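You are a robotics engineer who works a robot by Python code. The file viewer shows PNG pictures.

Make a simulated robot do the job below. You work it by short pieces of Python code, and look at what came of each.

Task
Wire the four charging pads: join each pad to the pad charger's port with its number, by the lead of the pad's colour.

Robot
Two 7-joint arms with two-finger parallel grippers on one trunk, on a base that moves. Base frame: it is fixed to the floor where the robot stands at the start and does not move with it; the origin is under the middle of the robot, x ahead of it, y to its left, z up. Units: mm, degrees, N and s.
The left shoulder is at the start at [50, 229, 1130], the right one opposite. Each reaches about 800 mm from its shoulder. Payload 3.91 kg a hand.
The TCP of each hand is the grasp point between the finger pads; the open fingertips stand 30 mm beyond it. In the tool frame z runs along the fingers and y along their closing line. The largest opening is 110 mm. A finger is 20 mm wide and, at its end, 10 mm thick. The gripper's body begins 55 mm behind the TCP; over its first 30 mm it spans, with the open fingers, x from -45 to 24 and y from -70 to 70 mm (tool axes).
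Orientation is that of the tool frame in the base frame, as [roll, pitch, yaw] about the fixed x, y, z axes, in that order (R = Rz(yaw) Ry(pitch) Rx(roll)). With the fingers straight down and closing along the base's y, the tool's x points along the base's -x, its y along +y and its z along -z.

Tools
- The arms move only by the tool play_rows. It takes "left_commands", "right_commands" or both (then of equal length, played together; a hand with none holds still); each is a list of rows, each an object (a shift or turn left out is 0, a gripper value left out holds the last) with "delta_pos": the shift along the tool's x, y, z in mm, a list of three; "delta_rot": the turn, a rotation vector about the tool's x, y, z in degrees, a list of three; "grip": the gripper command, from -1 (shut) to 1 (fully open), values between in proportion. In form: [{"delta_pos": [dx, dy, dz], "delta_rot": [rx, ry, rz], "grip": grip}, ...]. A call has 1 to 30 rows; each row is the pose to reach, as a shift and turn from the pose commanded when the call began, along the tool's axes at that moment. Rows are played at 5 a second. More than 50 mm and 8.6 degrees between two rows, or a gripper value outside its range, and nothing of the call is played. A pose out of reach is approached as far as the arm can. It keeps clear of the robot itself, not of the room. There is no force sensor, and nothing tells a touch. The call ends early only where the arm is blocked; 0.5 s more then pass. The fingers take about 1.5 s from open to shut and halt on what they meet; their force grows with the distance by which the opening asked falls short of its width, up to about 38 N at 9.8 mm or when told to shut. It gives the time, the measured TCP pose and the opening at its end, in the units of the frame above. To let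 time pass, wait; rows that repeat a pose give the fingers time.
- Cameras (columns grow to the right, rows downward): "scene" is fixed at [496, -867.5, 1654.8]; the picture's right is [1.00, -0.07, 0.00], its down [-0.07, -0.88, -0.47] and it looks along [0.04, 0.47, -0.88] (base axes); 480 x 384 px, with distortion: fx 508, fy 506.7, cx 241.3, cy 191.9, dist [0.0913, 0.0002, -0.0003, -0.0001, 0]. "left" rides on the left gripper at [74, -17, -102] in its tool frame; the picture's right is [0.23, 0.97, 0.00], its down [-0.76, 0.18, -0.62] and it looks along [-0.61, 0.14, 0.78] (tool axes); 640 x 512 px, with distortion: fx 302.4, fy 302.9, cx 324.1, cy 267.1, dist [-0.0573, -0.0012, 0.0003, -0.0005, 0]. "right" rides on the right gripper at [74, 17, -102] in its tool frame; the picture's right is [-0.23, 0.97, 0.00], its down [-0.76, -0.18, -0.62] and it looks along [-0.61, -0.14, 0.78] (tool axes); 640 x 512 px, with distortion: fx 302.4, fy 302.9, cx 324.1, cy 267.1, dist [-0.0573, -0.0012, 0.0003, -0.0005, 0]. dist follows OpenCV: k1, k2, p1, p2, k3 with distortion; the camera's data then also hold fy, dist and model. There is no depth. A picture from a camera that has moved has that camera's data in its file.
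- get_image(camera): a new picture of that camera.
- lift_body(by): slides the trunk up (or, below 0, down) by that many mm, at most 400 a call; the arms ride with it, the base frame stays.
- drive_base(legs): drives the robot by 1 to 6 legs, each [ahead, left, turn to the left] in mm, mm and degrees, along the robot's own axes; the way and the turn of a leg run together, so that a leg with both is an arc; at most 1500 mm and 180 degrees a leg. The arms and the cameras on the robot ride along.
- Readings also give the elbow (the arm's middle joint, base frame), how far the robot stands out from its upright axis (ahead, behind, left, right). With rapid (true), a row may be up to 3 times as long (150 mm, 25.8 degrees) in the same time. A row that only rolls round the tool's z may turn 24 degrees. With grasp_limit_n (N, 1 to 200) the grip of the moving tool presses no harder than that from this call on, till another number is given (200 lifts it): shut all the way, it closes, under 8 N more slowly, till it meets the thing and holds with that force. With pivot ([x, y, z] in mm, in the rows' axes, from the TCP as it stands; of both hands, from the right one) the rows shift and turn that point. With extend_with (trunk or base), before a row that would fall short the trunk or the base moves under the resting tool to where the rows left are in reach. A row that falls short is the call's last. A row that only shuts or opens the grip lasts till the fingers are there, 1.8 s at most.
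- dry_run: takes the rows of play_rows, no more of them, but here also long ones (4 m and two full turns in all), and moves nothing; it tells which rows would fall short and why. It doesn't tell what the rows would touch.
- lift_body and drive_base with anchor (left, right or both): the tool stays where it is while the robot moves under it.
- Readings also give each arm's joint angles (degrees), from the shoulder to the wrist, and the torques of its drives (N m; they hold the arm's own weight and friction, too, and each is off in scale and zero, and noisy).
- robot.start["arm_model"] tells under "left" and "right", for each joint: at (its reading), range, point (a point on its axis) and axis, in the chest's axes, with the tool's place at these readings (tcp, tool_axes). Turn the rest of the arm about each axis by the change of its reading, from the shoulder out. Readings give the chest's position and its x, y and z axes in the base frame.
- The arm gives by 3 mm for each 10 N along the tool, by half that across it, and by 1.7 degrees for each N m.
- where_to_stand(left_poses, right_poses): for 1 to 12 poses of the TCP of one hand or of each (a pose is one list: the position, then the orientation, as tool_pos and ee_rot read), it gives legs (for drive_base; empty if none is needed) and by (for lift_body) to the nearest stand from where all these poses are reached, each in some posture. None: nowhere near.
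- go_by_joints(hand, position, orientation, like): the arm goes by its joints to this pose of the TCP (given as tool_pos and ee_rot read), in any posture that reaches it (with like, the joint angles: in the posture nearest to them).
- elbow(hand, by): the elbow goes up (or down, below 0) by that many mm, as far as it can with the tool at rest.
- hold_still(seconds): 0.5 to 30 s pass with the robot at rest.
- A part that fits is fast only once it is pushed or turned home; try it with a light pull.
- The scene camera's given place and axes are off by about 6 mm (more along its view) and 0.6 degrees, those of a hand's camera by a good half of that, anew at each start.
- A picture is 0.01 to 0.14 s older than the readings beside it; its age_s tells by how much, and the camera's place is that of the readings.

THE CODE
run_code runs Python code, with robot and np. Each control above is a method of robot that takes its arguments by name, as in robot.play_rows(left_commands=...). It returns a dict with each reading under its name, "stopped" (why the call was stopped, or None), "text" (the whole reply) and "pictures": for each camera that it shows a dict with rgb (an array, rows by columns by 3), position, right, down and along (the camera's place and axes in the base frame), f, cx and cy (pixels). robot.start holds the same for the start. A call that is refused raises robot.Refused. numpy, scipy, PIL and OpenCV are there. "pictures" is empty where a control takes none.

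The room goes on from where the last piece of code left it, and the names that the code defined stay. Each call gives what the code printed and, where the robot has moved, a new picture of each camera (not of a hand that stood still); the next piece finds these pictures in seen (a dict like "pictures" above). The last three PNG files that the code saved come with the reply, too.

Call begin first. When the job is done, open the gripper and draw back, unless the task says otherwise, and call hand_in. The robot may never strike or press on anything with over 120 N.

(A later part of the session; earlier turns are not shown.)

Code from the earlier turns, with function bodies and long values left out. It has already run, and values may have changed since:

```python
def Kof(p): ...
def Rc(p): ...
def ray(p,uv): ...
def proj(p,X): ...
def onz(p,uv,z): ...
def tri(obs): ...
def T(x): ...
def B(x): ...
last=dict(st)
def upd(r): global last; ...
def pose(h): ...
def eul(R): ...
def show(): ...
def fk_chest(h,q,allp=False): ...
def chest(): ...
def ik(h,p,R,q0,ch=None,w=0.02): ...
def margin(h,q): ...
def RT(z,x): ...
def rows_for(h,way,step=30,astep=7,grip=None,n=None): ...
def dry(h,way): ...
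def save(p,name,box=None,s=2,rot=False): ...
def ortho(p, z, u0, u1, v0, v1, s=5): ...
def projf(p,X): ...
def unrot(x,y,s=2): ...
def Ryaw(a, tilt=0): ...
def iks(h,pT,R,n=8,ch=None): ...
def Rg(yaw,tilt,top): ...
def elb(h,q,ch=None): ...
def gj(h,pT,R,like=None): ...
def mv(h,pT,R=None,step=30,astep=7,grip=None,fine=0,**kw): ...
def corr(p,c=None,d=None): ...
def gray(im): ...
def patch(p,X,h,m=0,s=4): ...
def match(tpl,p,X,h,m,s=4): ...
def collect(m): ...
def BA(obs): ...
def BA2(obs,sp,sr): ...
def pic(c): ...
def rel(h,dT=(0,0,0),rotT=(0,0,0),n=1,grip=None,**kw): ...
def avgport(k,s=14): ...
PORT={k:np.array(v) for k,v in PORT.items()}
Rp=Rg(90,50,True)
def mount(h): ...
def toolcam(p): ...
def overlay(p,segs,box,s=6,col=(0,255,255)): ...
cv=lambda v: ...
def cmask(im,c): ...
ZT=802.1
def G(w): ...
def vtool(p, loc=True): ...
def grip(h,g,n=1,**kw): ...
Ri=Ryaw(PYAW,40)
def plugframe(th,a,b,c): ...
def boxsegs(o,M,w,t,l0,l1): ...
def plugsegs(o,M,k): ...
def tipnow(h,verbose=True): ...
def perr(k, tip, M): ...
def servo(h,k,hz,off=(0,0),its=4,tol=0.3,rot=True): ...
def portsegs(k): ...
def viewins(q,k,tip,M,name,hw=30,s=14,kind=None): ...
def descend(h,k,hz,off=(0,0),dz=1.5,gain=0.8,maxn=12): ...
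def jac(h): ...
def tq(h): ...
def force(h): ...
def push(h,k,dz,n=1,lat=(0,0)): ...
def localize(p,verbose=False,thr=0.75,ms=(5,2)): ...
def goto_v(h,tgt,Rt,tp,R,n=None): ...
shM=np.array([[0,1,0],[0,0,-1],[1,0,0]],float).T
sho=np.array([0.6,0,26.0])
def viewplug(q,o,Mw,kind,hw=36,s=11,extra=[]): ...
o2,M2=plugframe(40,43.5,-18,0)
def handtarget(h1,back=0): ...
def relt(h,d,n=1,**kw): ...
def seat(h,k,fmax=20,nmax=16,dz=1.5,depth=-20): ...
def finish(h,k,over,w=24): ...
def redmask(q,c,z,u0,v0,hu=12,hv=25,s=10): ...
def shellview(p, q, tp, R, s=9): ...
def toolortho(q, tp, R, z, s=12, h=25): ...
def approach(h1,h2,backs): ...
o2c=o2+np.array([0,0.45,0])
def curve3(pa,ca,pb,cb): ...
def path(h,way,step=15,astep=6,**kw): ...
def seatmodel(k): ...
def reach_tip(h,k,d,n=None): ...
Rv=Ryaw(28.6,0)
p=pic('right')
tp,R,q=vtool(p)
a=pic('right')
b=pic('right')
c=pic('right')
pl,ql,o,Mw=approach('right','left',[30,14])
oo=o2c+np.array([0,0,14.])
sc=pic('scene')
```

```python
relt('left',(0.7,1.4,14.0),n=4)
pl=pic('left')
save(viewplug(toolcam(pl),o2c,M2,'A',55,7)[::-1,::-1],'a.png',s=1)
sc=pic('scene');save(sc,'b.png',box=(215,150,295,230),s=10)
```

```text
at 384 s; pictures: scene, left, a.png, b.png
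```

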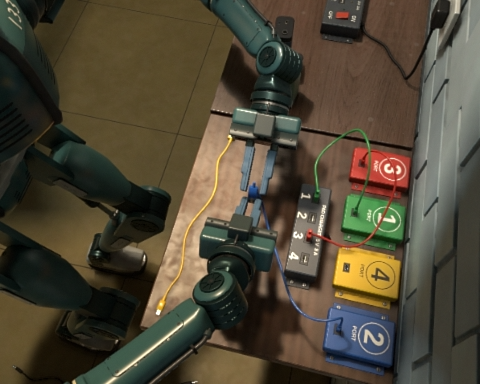

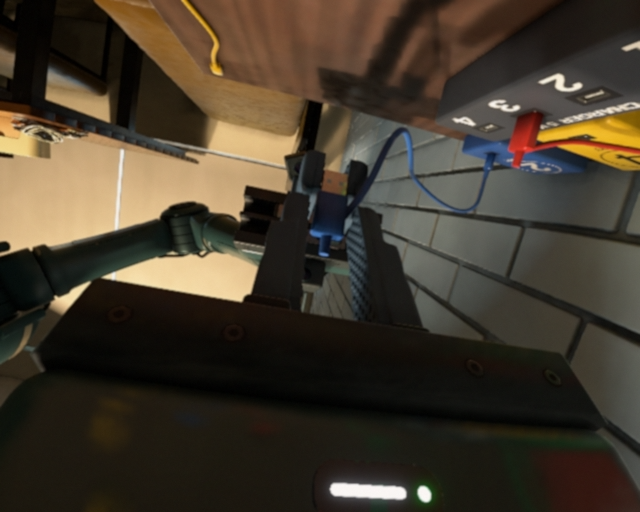

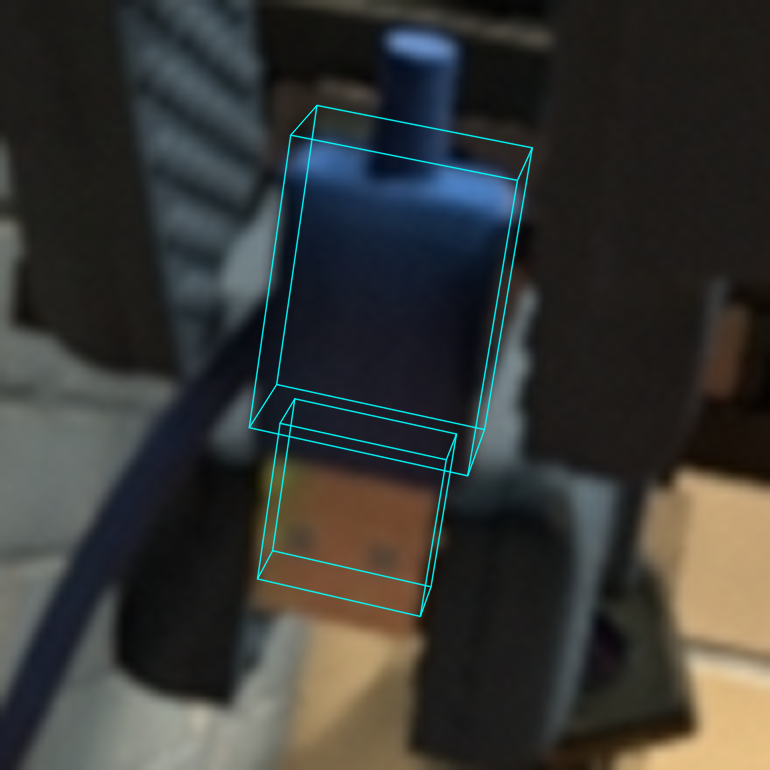

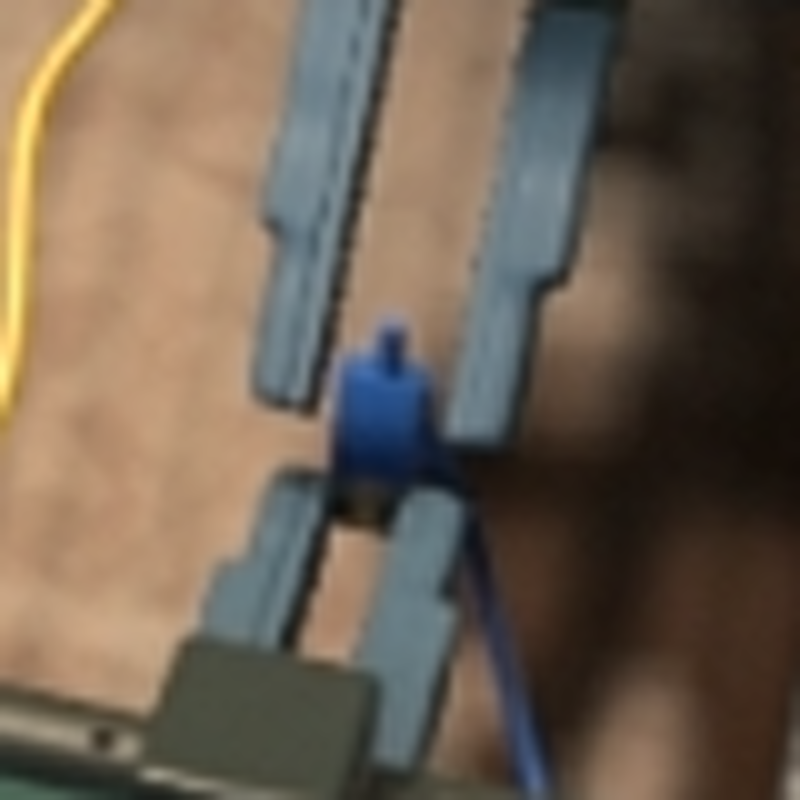

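```python
relt('left',(1.0,0,0.4))
grip('left',-1,4);print(last['left_width'])
a=pic('left')
grip('right',G(20),3);print(last['left_width'],last['right_width'])
relt('right',(6,0,-40),n=4)
b=pic('left');pr=pic('right')
tpl,Rl_,ql=vtool(b);tpr,Rr_,qr=vtool(pr)
save(np.hstack([viewplug(toolcam(x),o2c,M2,'A',50,7)[::-1,::-1] for x in(a,b)]),'a.png',s=1)
save(viewplug(qr,B(tpl)+Rl_@o2c,Rl_@M2,'A',50,8),'b.png',s=1)
```

```text
14.4
14.4 20.1
at 388 s; pictures: scene, right, left, a.png, b.png
```

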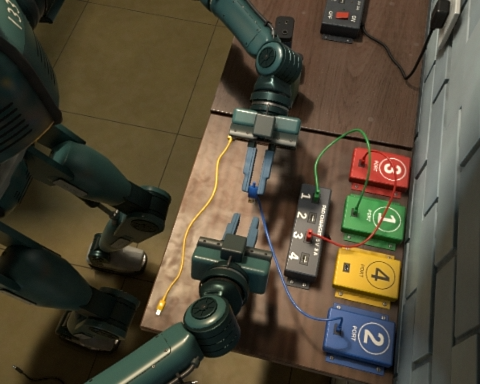

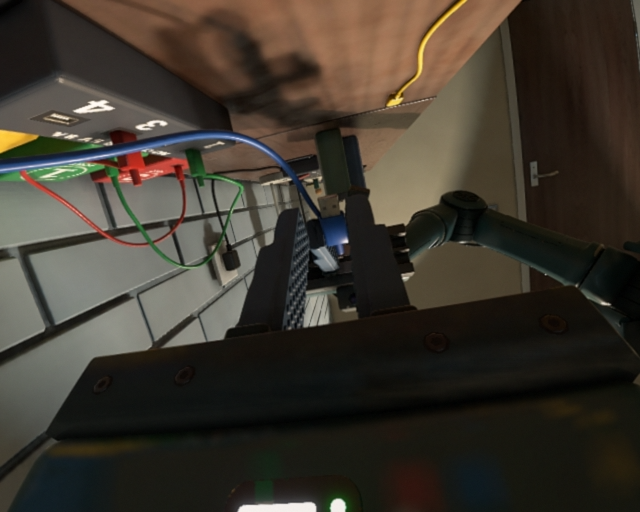

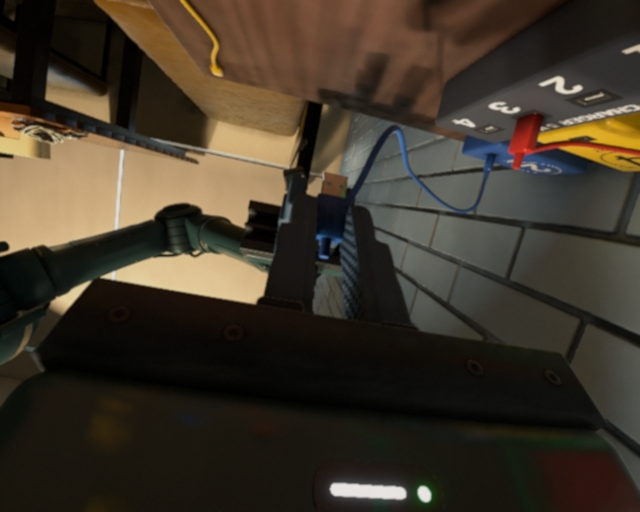

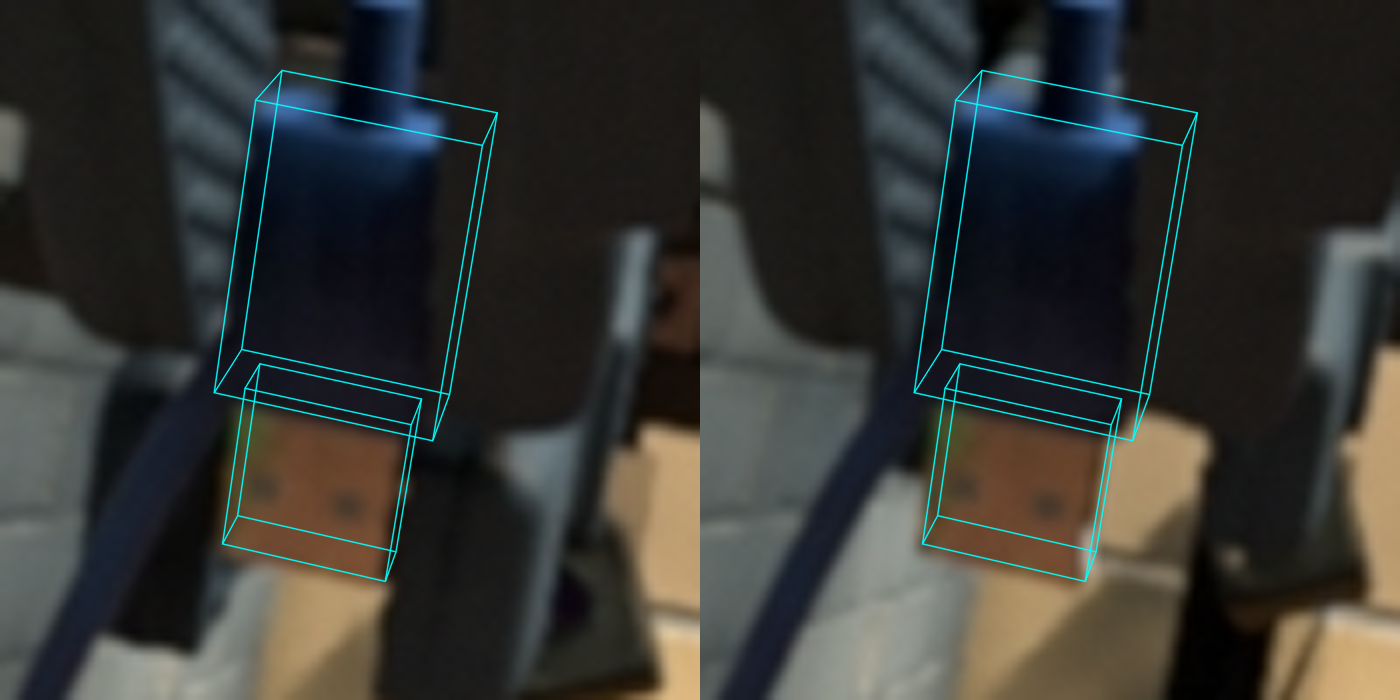

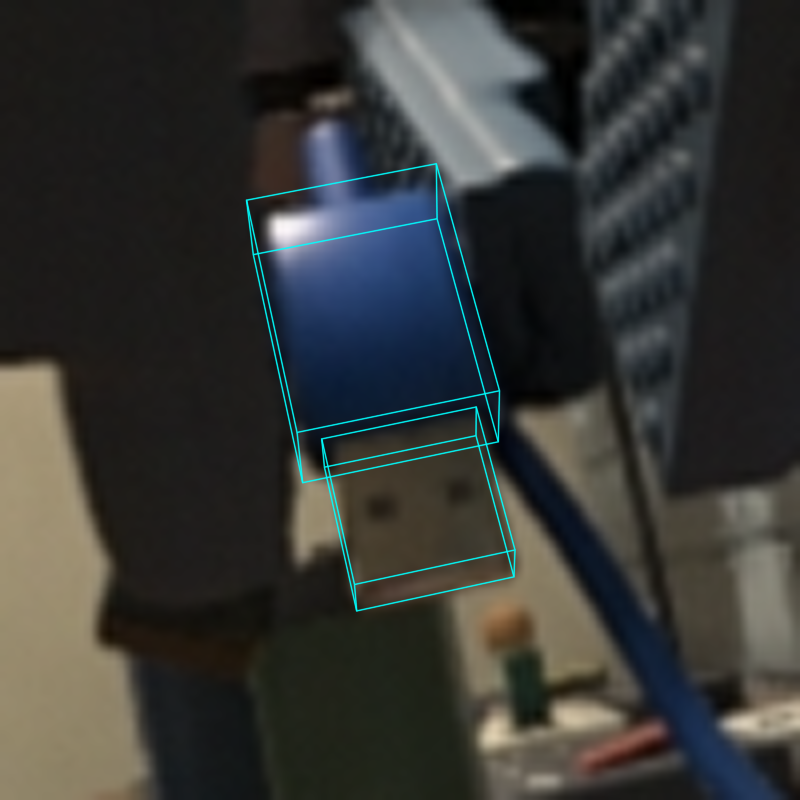

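```python
mv('right',[620,-420,950],pose('right')[1]);mv('right',[600,-470,1000],Ryaw(90,45))
mv('left',[660,-270,970],Ryaw(-45,50),step=15,astep=5);mv('left',[680,-260,980],Ri,step=15,astep=5)
pl=pic('left');sc=pic('scene')
save(viewplug(toolcam(pl),o2c,M2,'A',70,6)[::-1,::-1],'a.png',s=1);save(sc,'b.png',box=(220,130,420,350),s=5)
```

```text
at 395 s; pictures: scene, right, left, a.png, b.png
```

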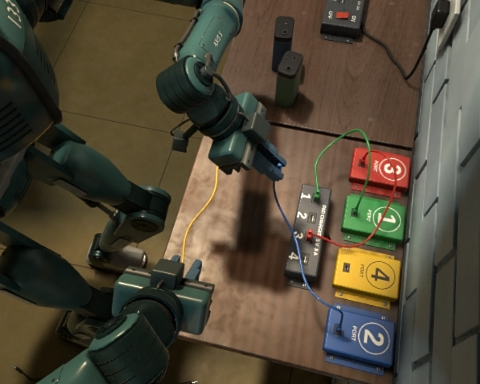

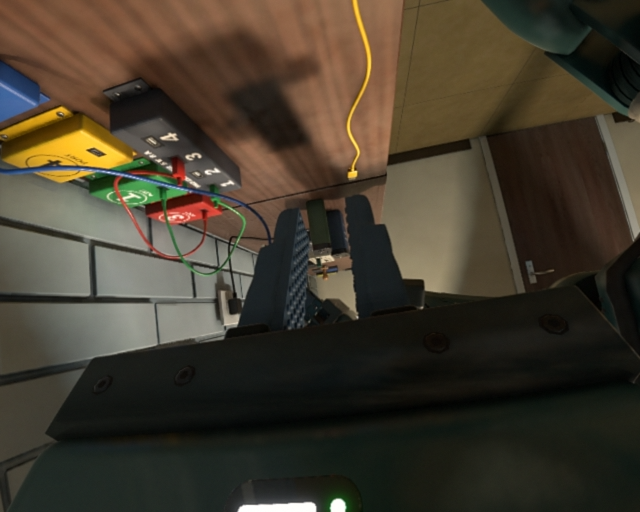

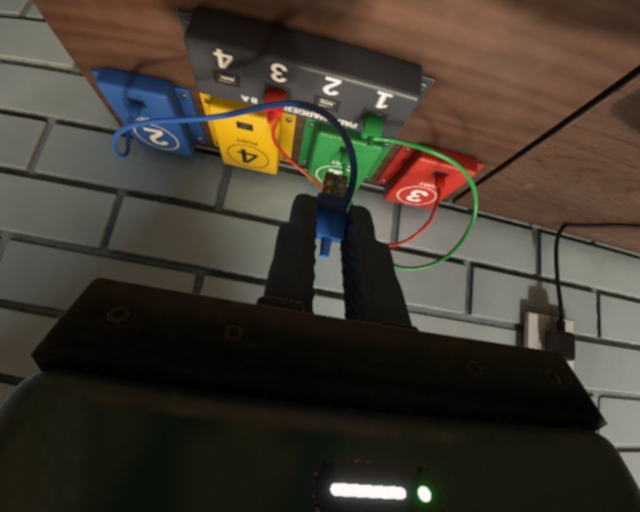

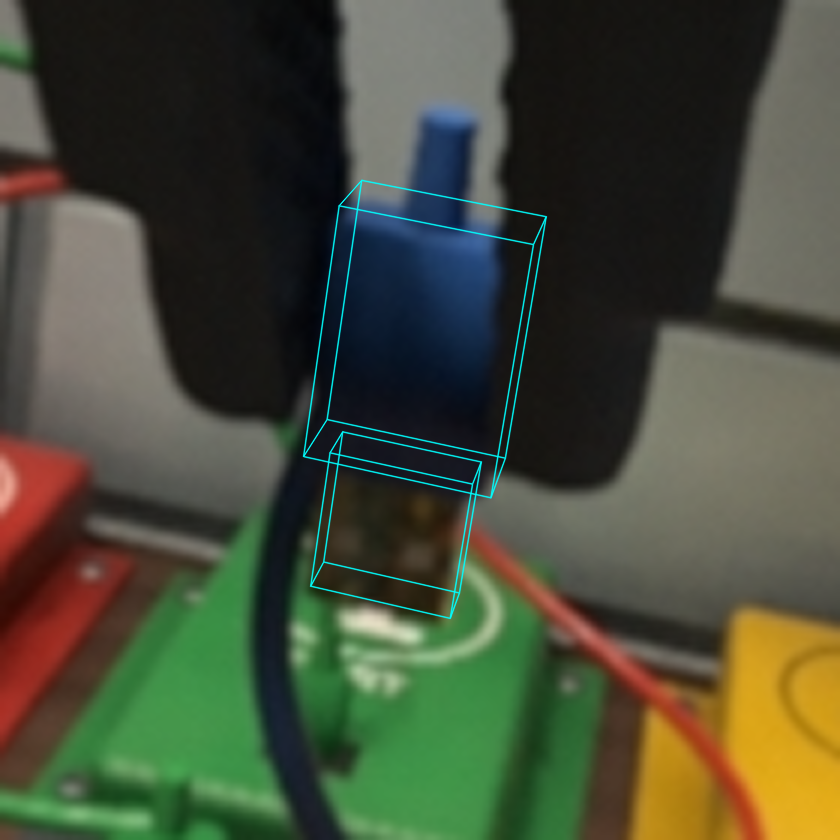

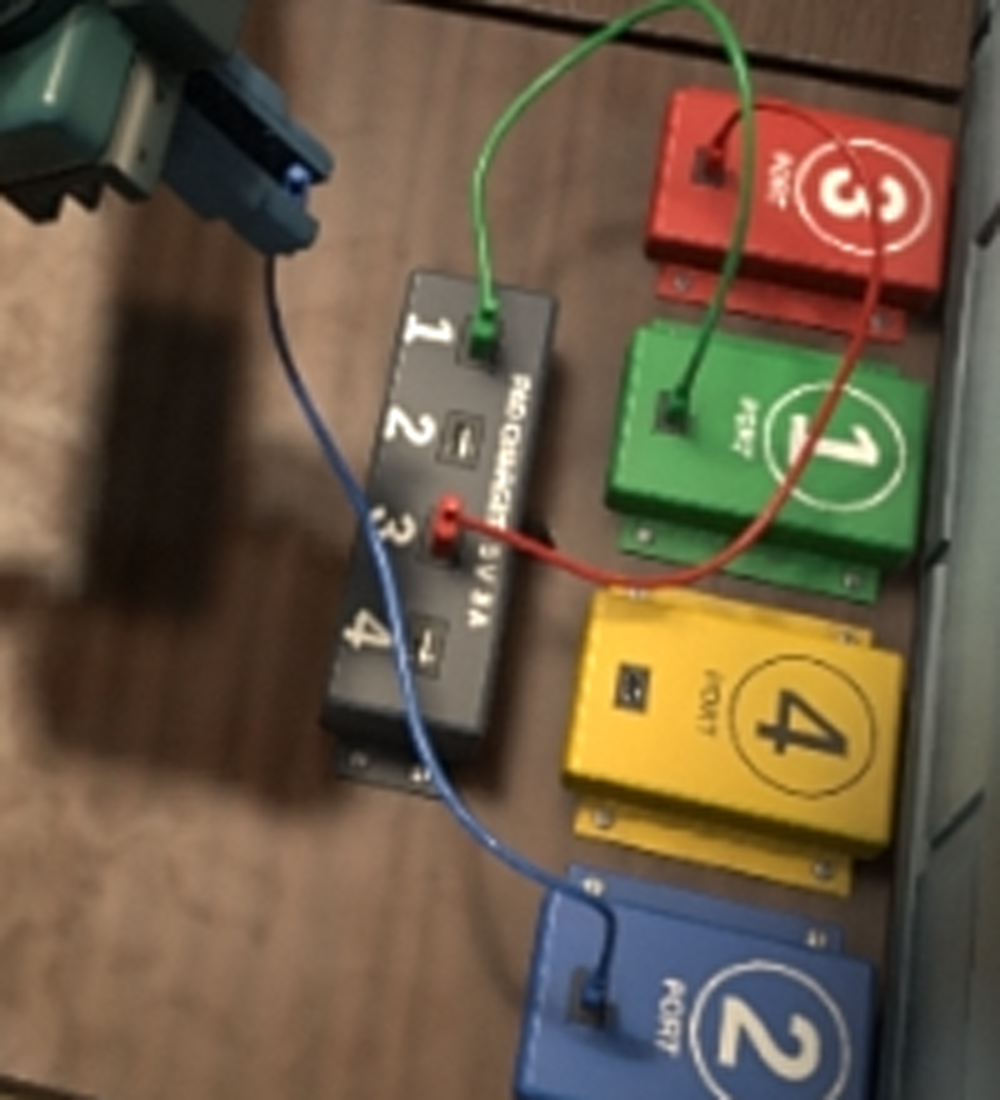

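```python
Rt=Ryaw(-50,0)
print(dry('left',[([660,-250,960],Rt)]))
mv('left',[670,-255,950],Rt,step=15,astep=5)
pl=pic('left');a=viewplug(toolcam(pl),o2c,M2,'A',70,5)[::-1,::-1]
def span(h,k,o_): 
    p,R=pose(h);return np.linalg.norm(T(p+R@o_)-(PORT[k]+[0,0,27]))
rear,_=plugframe(40,10,-18,0);print(span('left','b',rear))
mv('left',[645,-225,940],Rt,step=8);print(span('left','b',rear),last['left_width'])
pl=pic('left');b=viewplug(toolcam(pl),o2c,M2,'A',70,5)[::-1,::-1]
save(np.hstack([a,b]),'a.png',s=1)
```

```text
every row is in reach
262.70349324287406
299.2344695901768 14.4
at 400 s; pictures: scene, left, a.png
```

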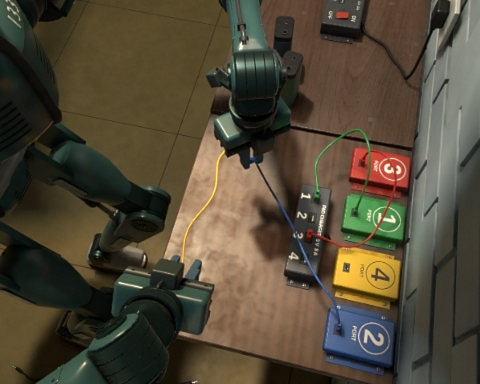

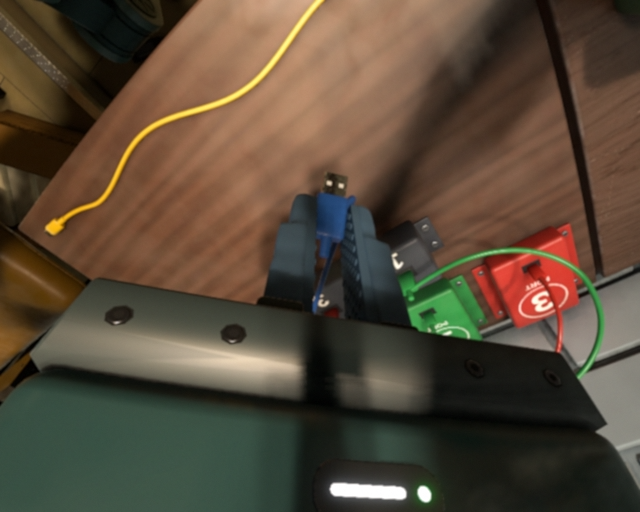

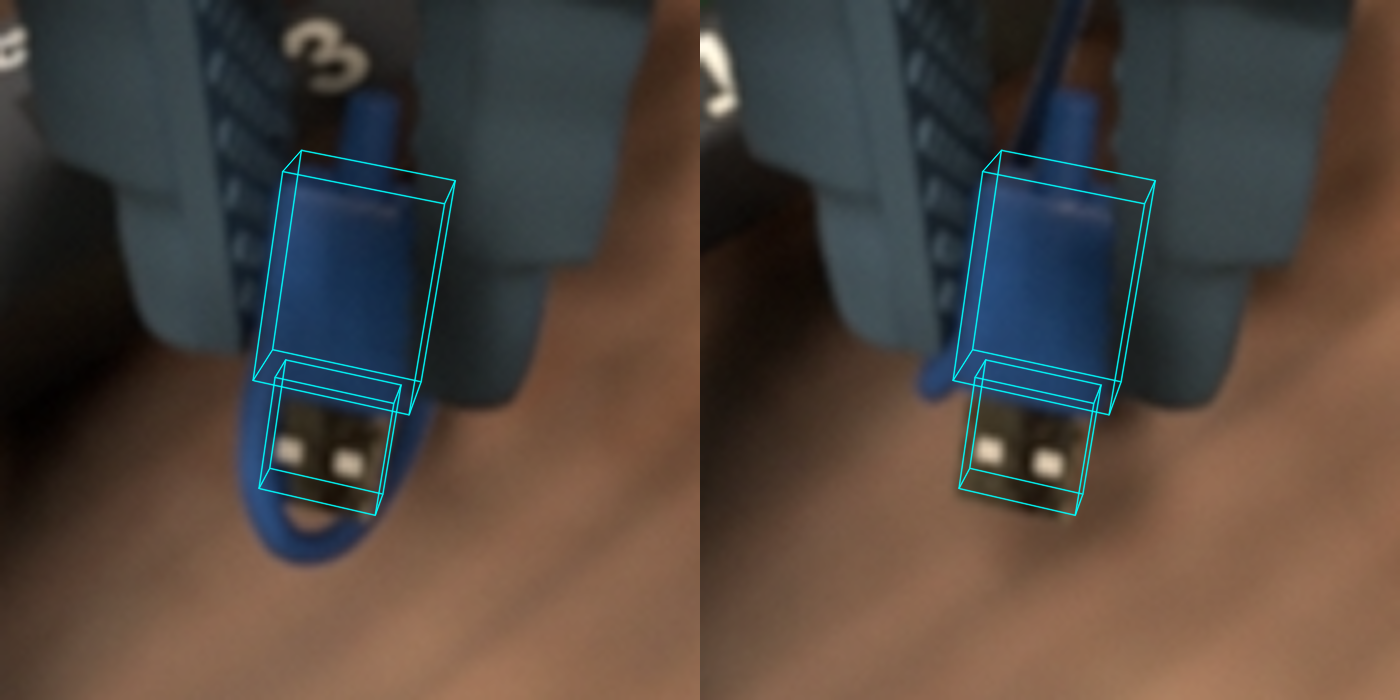

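```python
mv('left',[660,-255,925],Rt,step=10)
for tl in(-25,-15):
    Rl=Ryaw(-90,tl);off=T(Rl@o2c);tgt=np.array([650,-235,ZT+3.0])-off
    print(tl,tgt,dry('left',[(tgt+[0,0,50],Rl),(tgt,Rl)]))
show()
```

```text
-25 [ 649.55 -266.82  839.8 ] every row is in reach
-15 [ 649.55 -260.31  844.8 ] every row is in reach
left T [ 661.29 -254.46  924.7 ] z [-0.   -0.01 -1.  ] x [-0.64  0.77 -0.  ] w 14.4 q [78.9, 17.9, -76.6, 91.0, 79.7, -99.8, 20.3] elb [ 546.06   19.53 1065.8 ]
right T [ 600.8  -468.88  996.9 ] z [-0.    0.7  -0.71] x [ 0.   -0.71 -0.7 ] w 20.1 q [74.2, 69.5, -69.1, 115.4, 120.4, -66.6, -49.6] elb [ 377.33 -800.58 1091.8 ]
base [101.0, -336.7, -17.0] chest [ 200.88 -288.99 1120.6 ] t 401.1
at 401 s; pictures: scene, left
```

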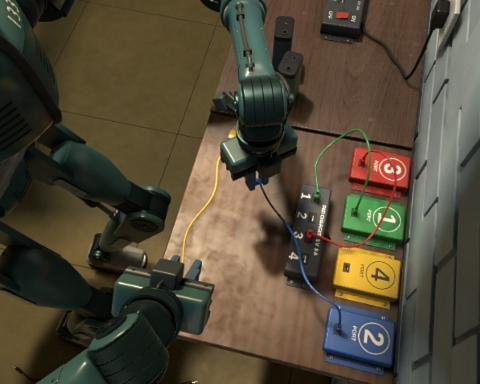

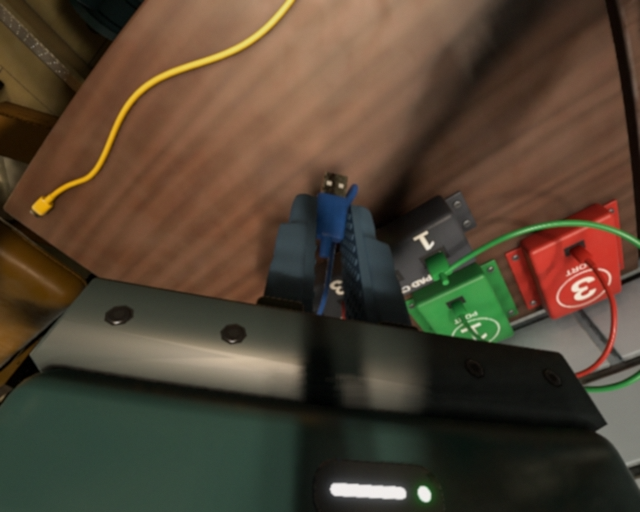

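```python
Rl=Ryaw(-90,-25);tgt=np.array([655,-275,840.3])
mv('left',tgt+[0,0,45],Rl,step=12,astep=5);mv('left',tgt,Rl,step=8);show()
a=pic('left')
for w in(14,18,24): grip('left',G(w),2)
b=pic('left')
rel('left',(0,-15,50),n=5);c=pic('left')
save(np.hstack([x['rgb'][120:330,250:430] for x in(a,b,c)]),'a.png',s=3)
```

```text
left T [ 653.04 -276.38  840.3 ] z [ 0.    0.42 -0.91] x [-0.    0.91  0.42] w 14.4 q [85.4, -0.9, -104.2, 73.4, 82.9, -99.4, -15.1] elb [ 558.68  -82.43 1089.4 ]
right T [ 600.8  -468.88  996.5 ] z [-0.    0.7  -0.71] x [-0.   -0.71 -0.7 ] w 20.1 q [75.0, 69.6, -70.1, 115.4, 120.7, -66.3, -49.8] elb [ 380.82 -800.   1092.  ]
base [101.0, -336.7, -17.0] chest [ 201.37 -288.52 1118.9 ] t 405.3
at 408 s; pictures: scene, left, a.png
```

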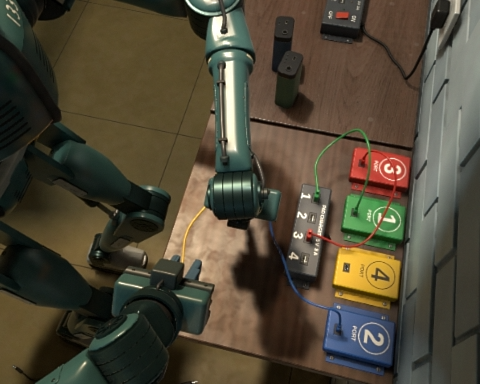

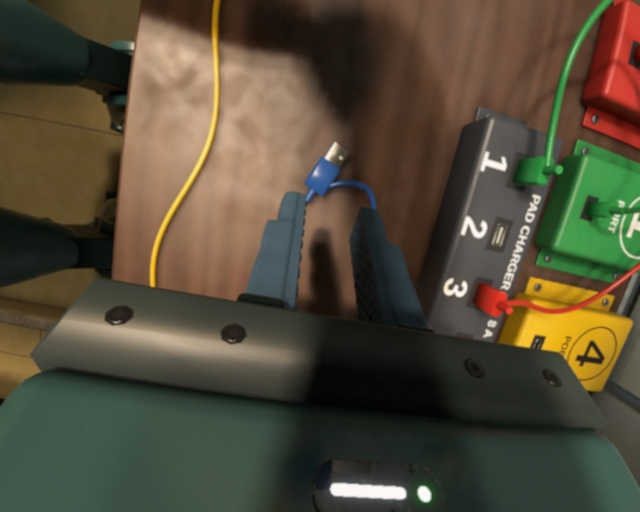

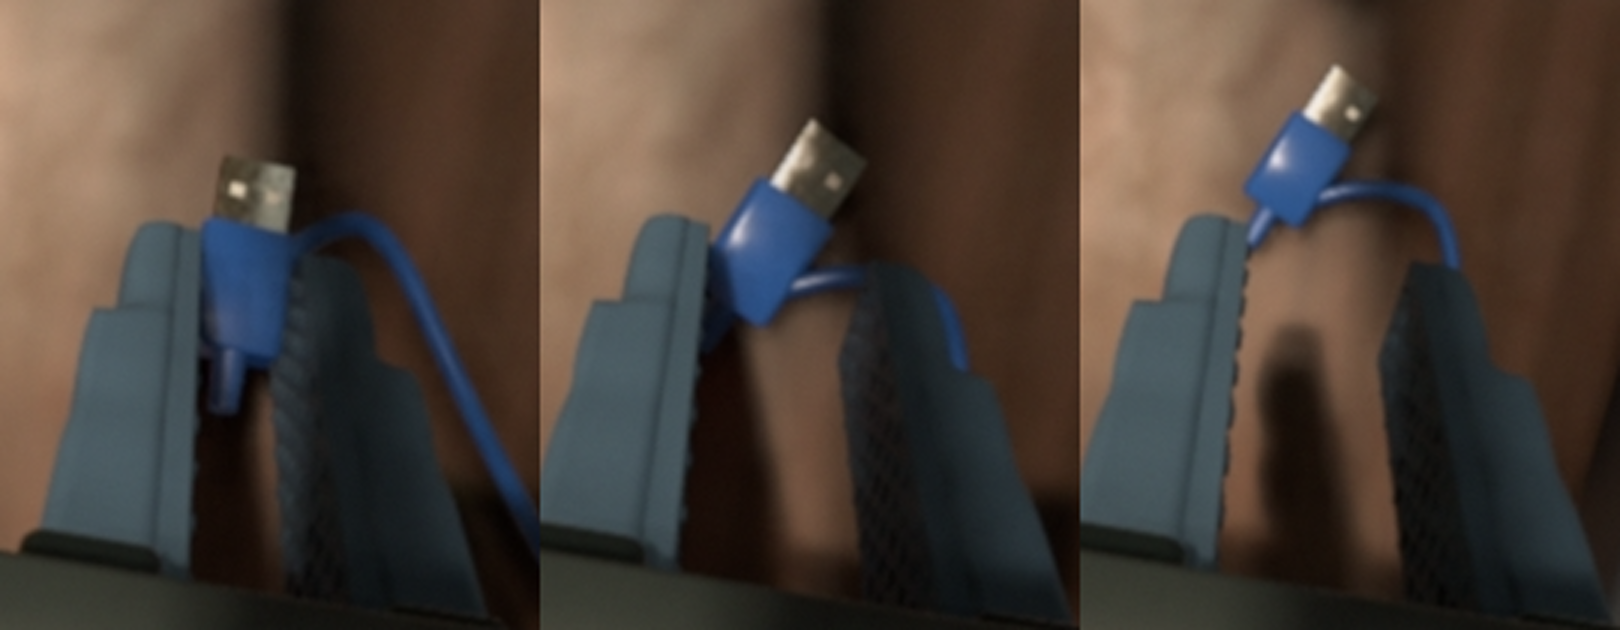

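```python
tp,R,q=vtool(c);print(tp,localize(c,True)[2])
save(ortho(q,806,620,720,-320,-220,9),'b.png',s=1)
```

```text
loc ['d1', 'd2', 'd3', 'PAD', '8A'] [-0.1   0.39  0.07] [-0.03  0.02 -0.07]
[ 653.12 -291.45  889.15] 5
at 408 s; pictures: b.png
```

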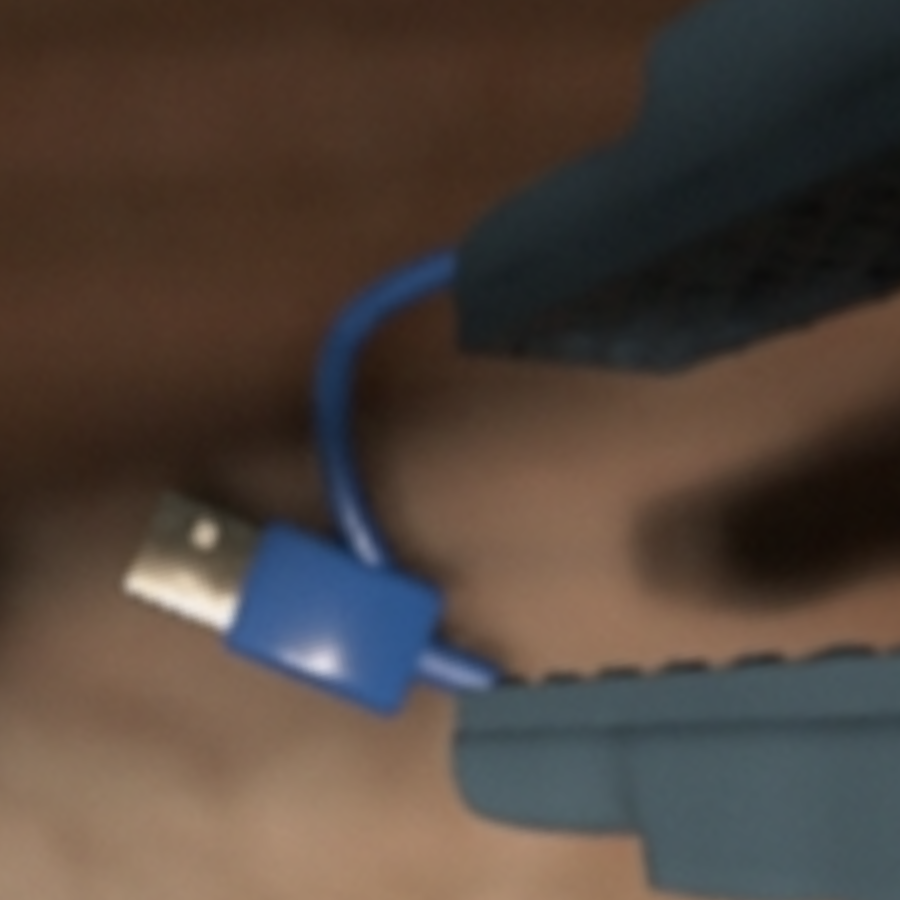

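```python
Rv=Ryaw(-113.2,0)
print(dry('left',[([659.8,-236.6,880],Rv),([659.8,-236.6,833],Rv),([640,-200,845],Ryaw(-50,0))]))
goto_v('left',[659.8,-236.6,885],Rv,tp,R)
p=pic('left');tp,R,q=vtool(p)
goto_v('left',[659.8,-236.6,846],Rv,tp,R)
p=pic('left');tp,R,q=vtool(p);print(tp,T(pose('left')[0]),localize(p)[2])
save(shellview(p,q,tp,R),'a.png',s=1)
```

```text
every row is in reach
[ 660.48 -235.6   845.97] [ 661.86 -235.08  846.5 ] 5
at 411 s; pictures: scene, left, a.png
```

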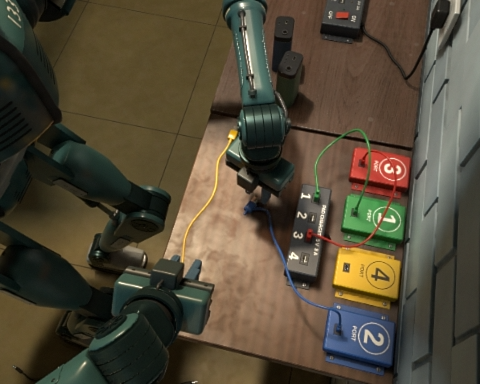

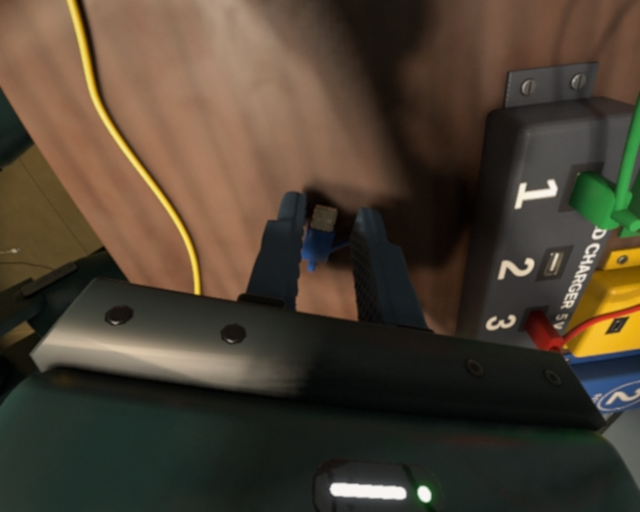

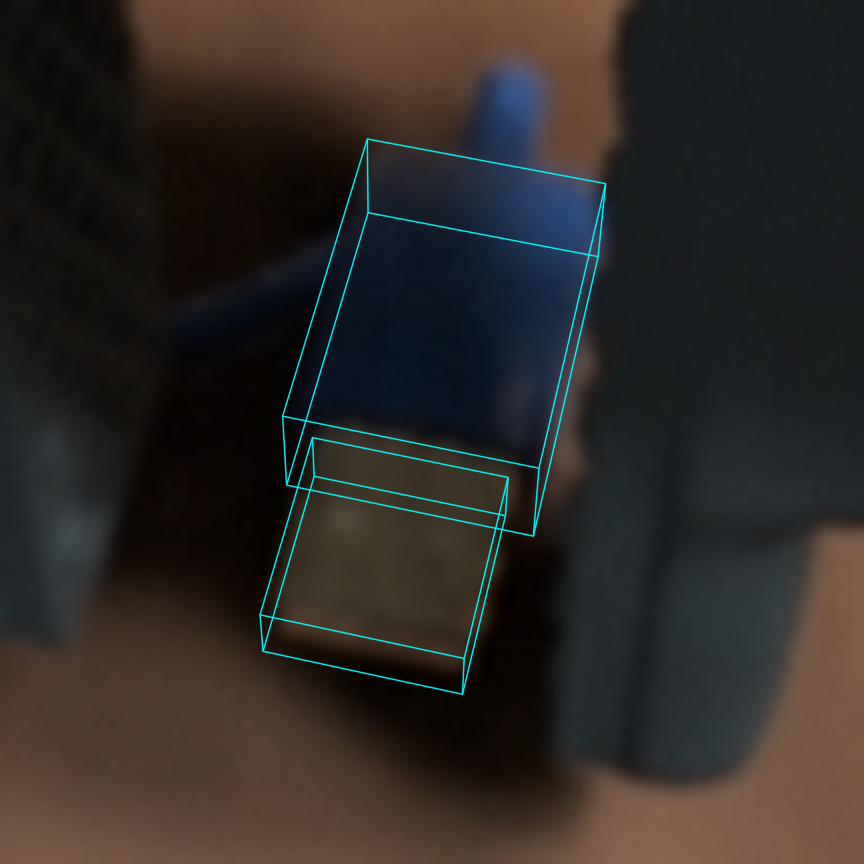

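```python
relt('left',(0,-0.3,13.0),n=3)
grip('left',G(17));grip('left',-1,3);print(last['left_width'])
rel('left',(0,0,15),n=2)
mv('left',[650,-195,848],Ryaw(-70,0),step=8,astep=5)
a=pic('left');sc=pic('scene')
save(a,'a.png',box=(200,130,460,340),s=4);save(sc,'b.png',box=(220,130,420,350),s=4)
```

```text
11.0
at 417 s; pictures: scene, left, a.png, b.png
```

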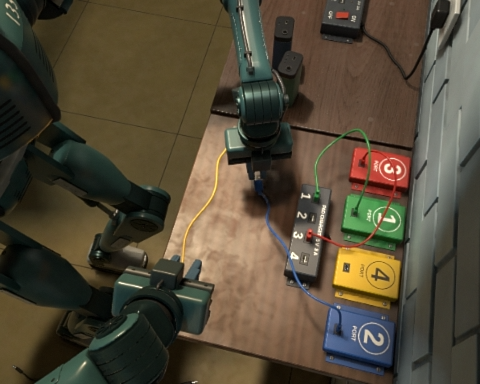

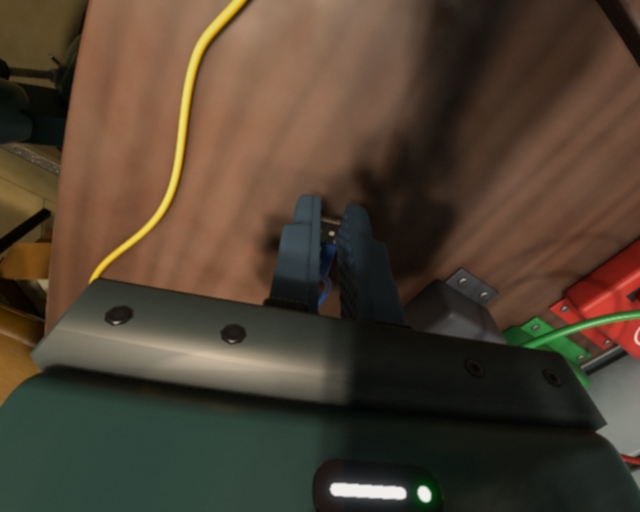

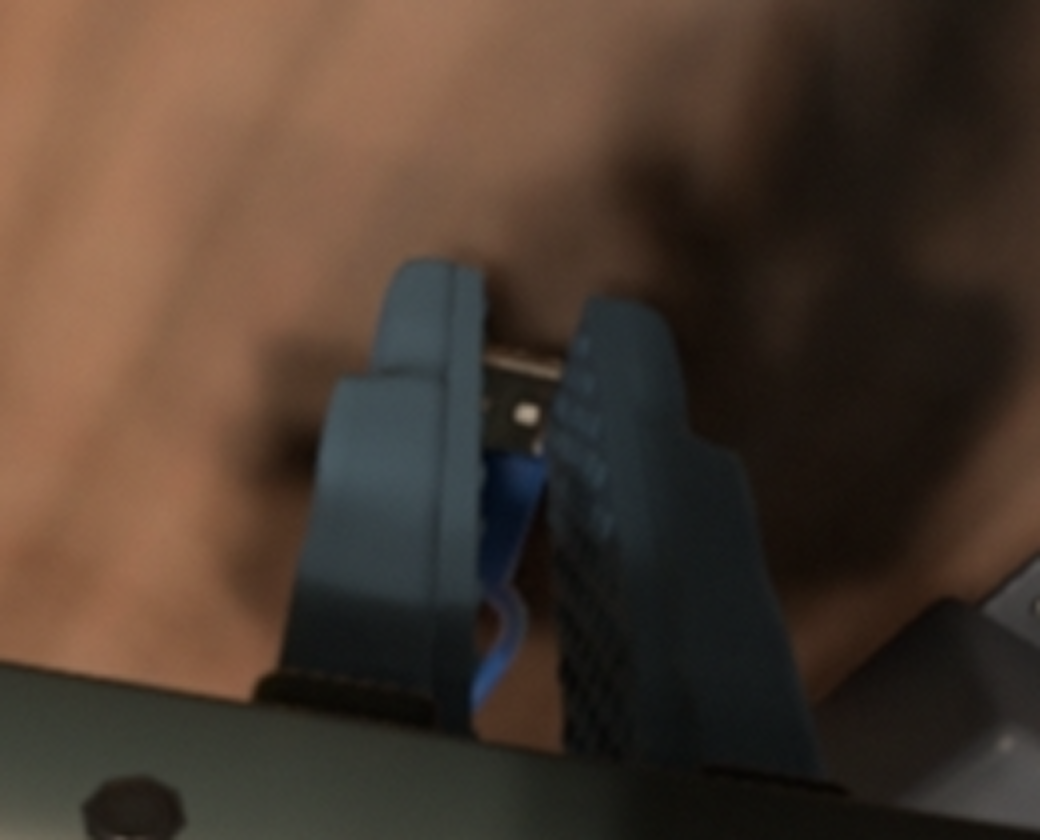

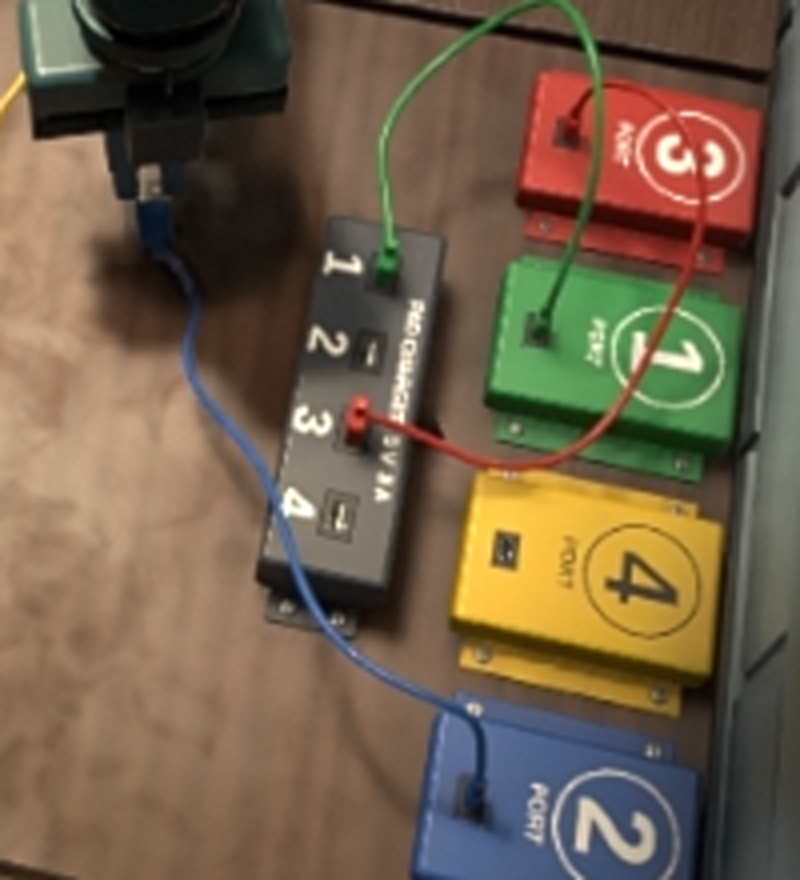

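```python
for yw in(100,110):
    print(yw,dry('right',[([680,-360,1000],Ri),([665,-280,950],Rg(yw,50,True)),([663,-233,830],Rg(yw,50,True))]))
mv('left',[652,-200,840],Ryaw(-76,0),step=8,astep=5)
p=pic('left');tp,R,q=vtool(p);print(tp,localize(p)[2])
rel('left',(0,0,833.0-tp[2]),n=2)
grip('left',G(22),3)
rel('left',(0,0,55),n=5)
p=pic('left');tp,R,q=vtool(p);print(tp,localize(p)[2])
save(ortho(q,806,610,710,-280,-180,9),'b.png',s=1)
mv('left',[620,-150,1050],Ryaw(-60,20));mv('left',[640,60,1090],Ryaw(-40,40))
```

```text
100 every row is in reach
110 every row is in reach
[ 652.15 -200.16  838.92] 0
[ 652.12 -201.    890.5 ] 1
at 424 s; pictures: scene, left, b.png
```

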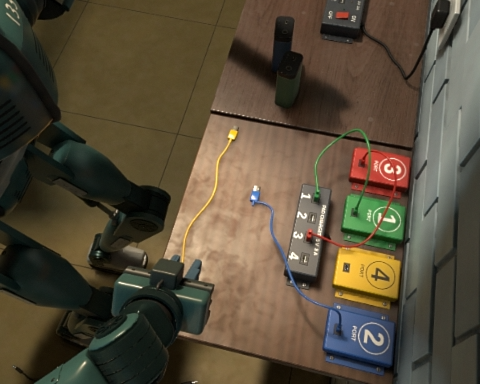

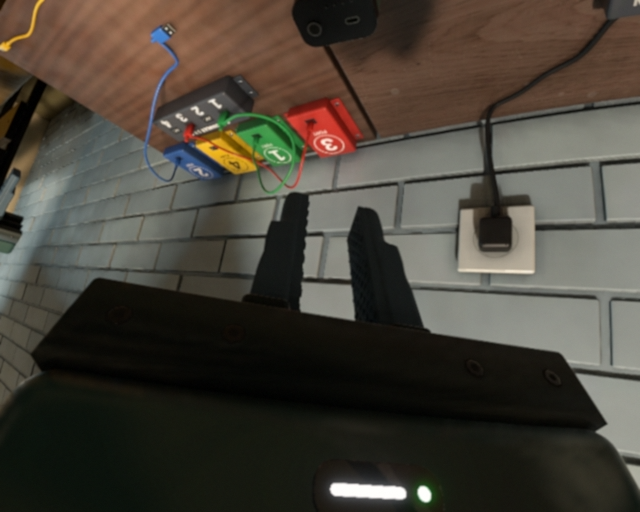

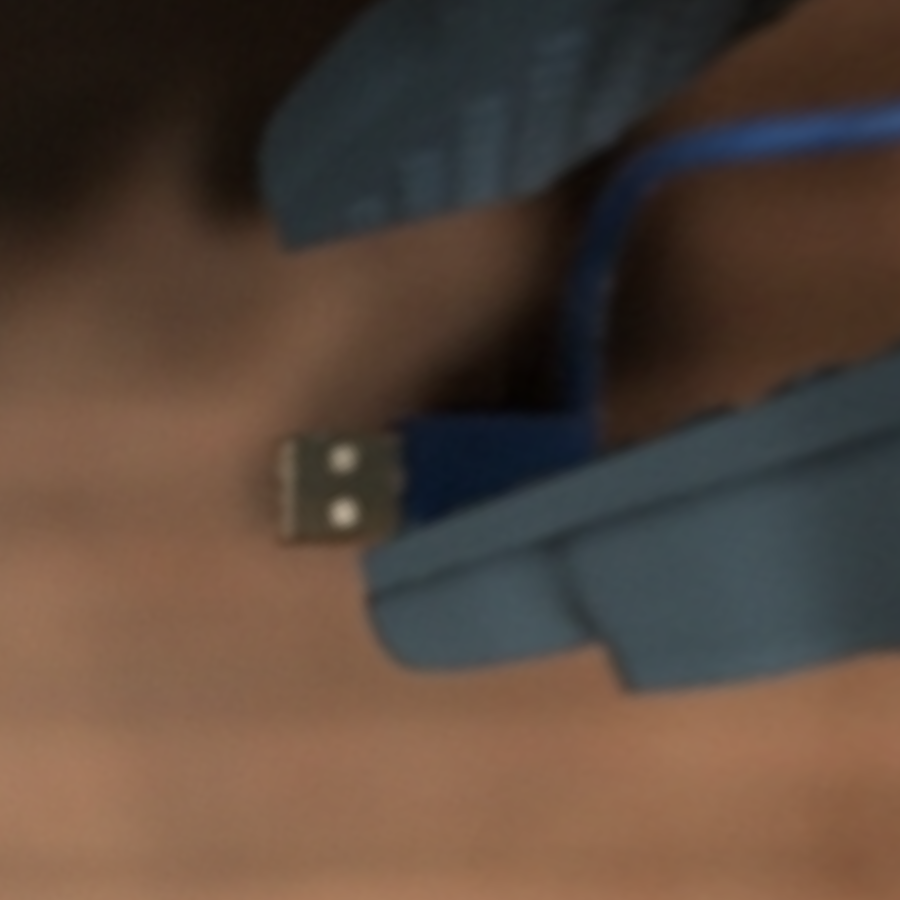

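```python
mv('right',[680,-360,1000],Ri);mv('right',[660,-290,950],Rp,grip=G(26));mv('right',[655.8,-253.5,860],Rp,step=20);show()
p=pic('right');tp,R,q=vtool(p);print(tp,localize(p,True)[2])
tipo,tipM=plugframe(40,42.0,-23.4,0.0)
o=B(tp)+R@tipo;o[2]=806.1
save(viewplug(q,o,R@tipM,'A',50,8),'a.png',s=1)
save(ortho(q,806,630,690,-270,-200,12),'b.png',s=1)
```

```text
left T [ 641.25   60.42 1090.2 ] z [ 0.49 -0.41 -0.77] x [-0.59  0.49 -0.64] w 22.3 q [88.1, 85.5, -66.0, 111.5, 107.1, -71.8, -12.8] elb [ 289.08  248.54 1126.8 ]
right T [ 654.9 -254.8  860. ] z [-0.    0.76 -0.64] x [-0.    0.64  0.76] w 26.5 q [46.0, 24.4, -55.6, 94.5, 81.6, -62.6, 139.1] elb [ 467.55 -627.6   929.7 ]
base [101.0, -336.7, -17.0] chest [ 199.41 -288.3  1121.6 ] t 432.7
loc ['d1', 'd2', 'PAD'] [1.35 0.48 0.83] [0.13 0.08 0.06]
[ 656.81 -254.52  859.47] 3
at 433 s; pictures: scene, right, a.png, b.png
```

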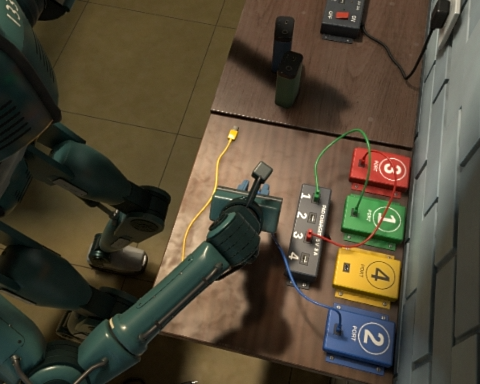

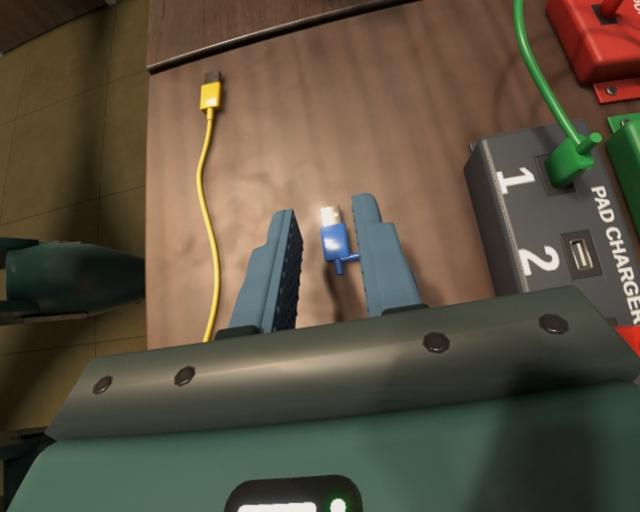

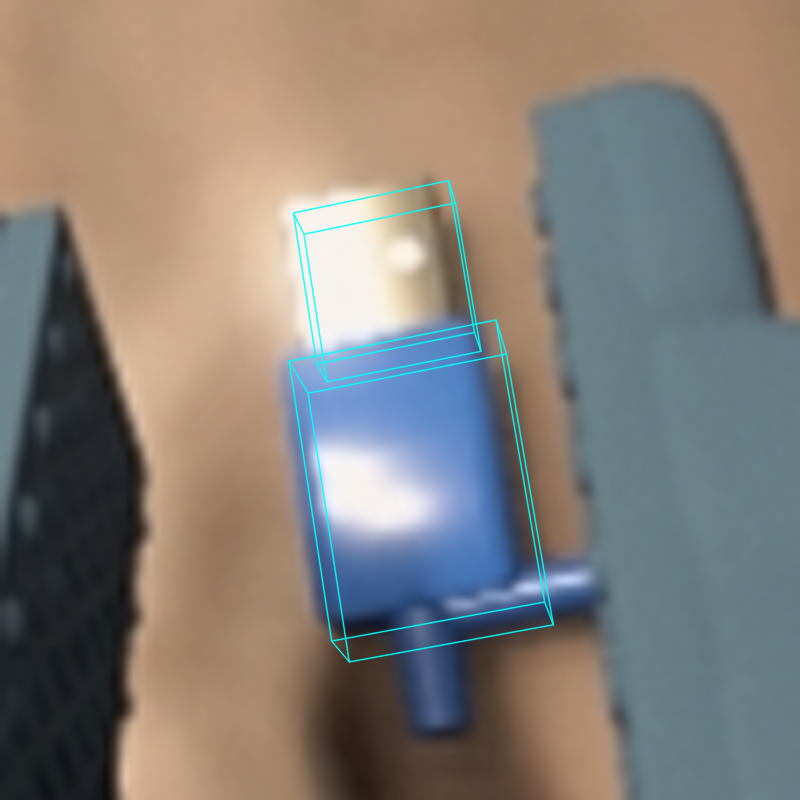

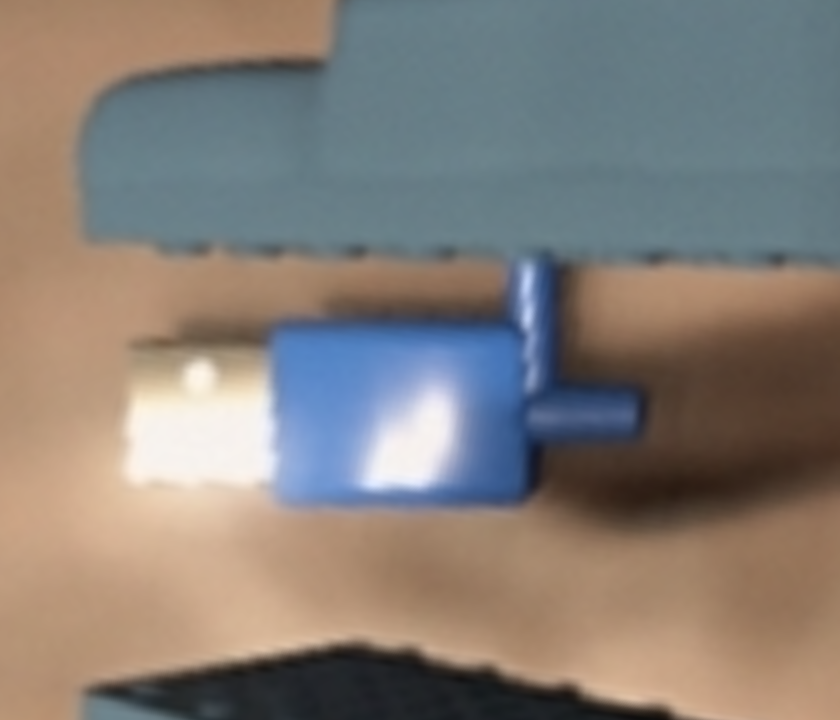

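```python
goto_v('right',[655.6,-253.7,840],Rp,tp,R,n=3);grip('right',G(22))
p=pic('right');tp,R,q=vtool(p);print(tp,localize(p)[2])
goto_v('right',[655.6,-253.7,829.4],Rp,tp,R,n=3)
a=pic('right');print(vtool(a)[0])
save(viewplug(toolcam(a),tipo,tipM,'A',50,8),'a.png',s=1)
```

```text
[ 655.21 -252.44  839.78] 2
[ 655.61 -253.85  829.42]
at 435 s; pictures: scene, right, a.png
```

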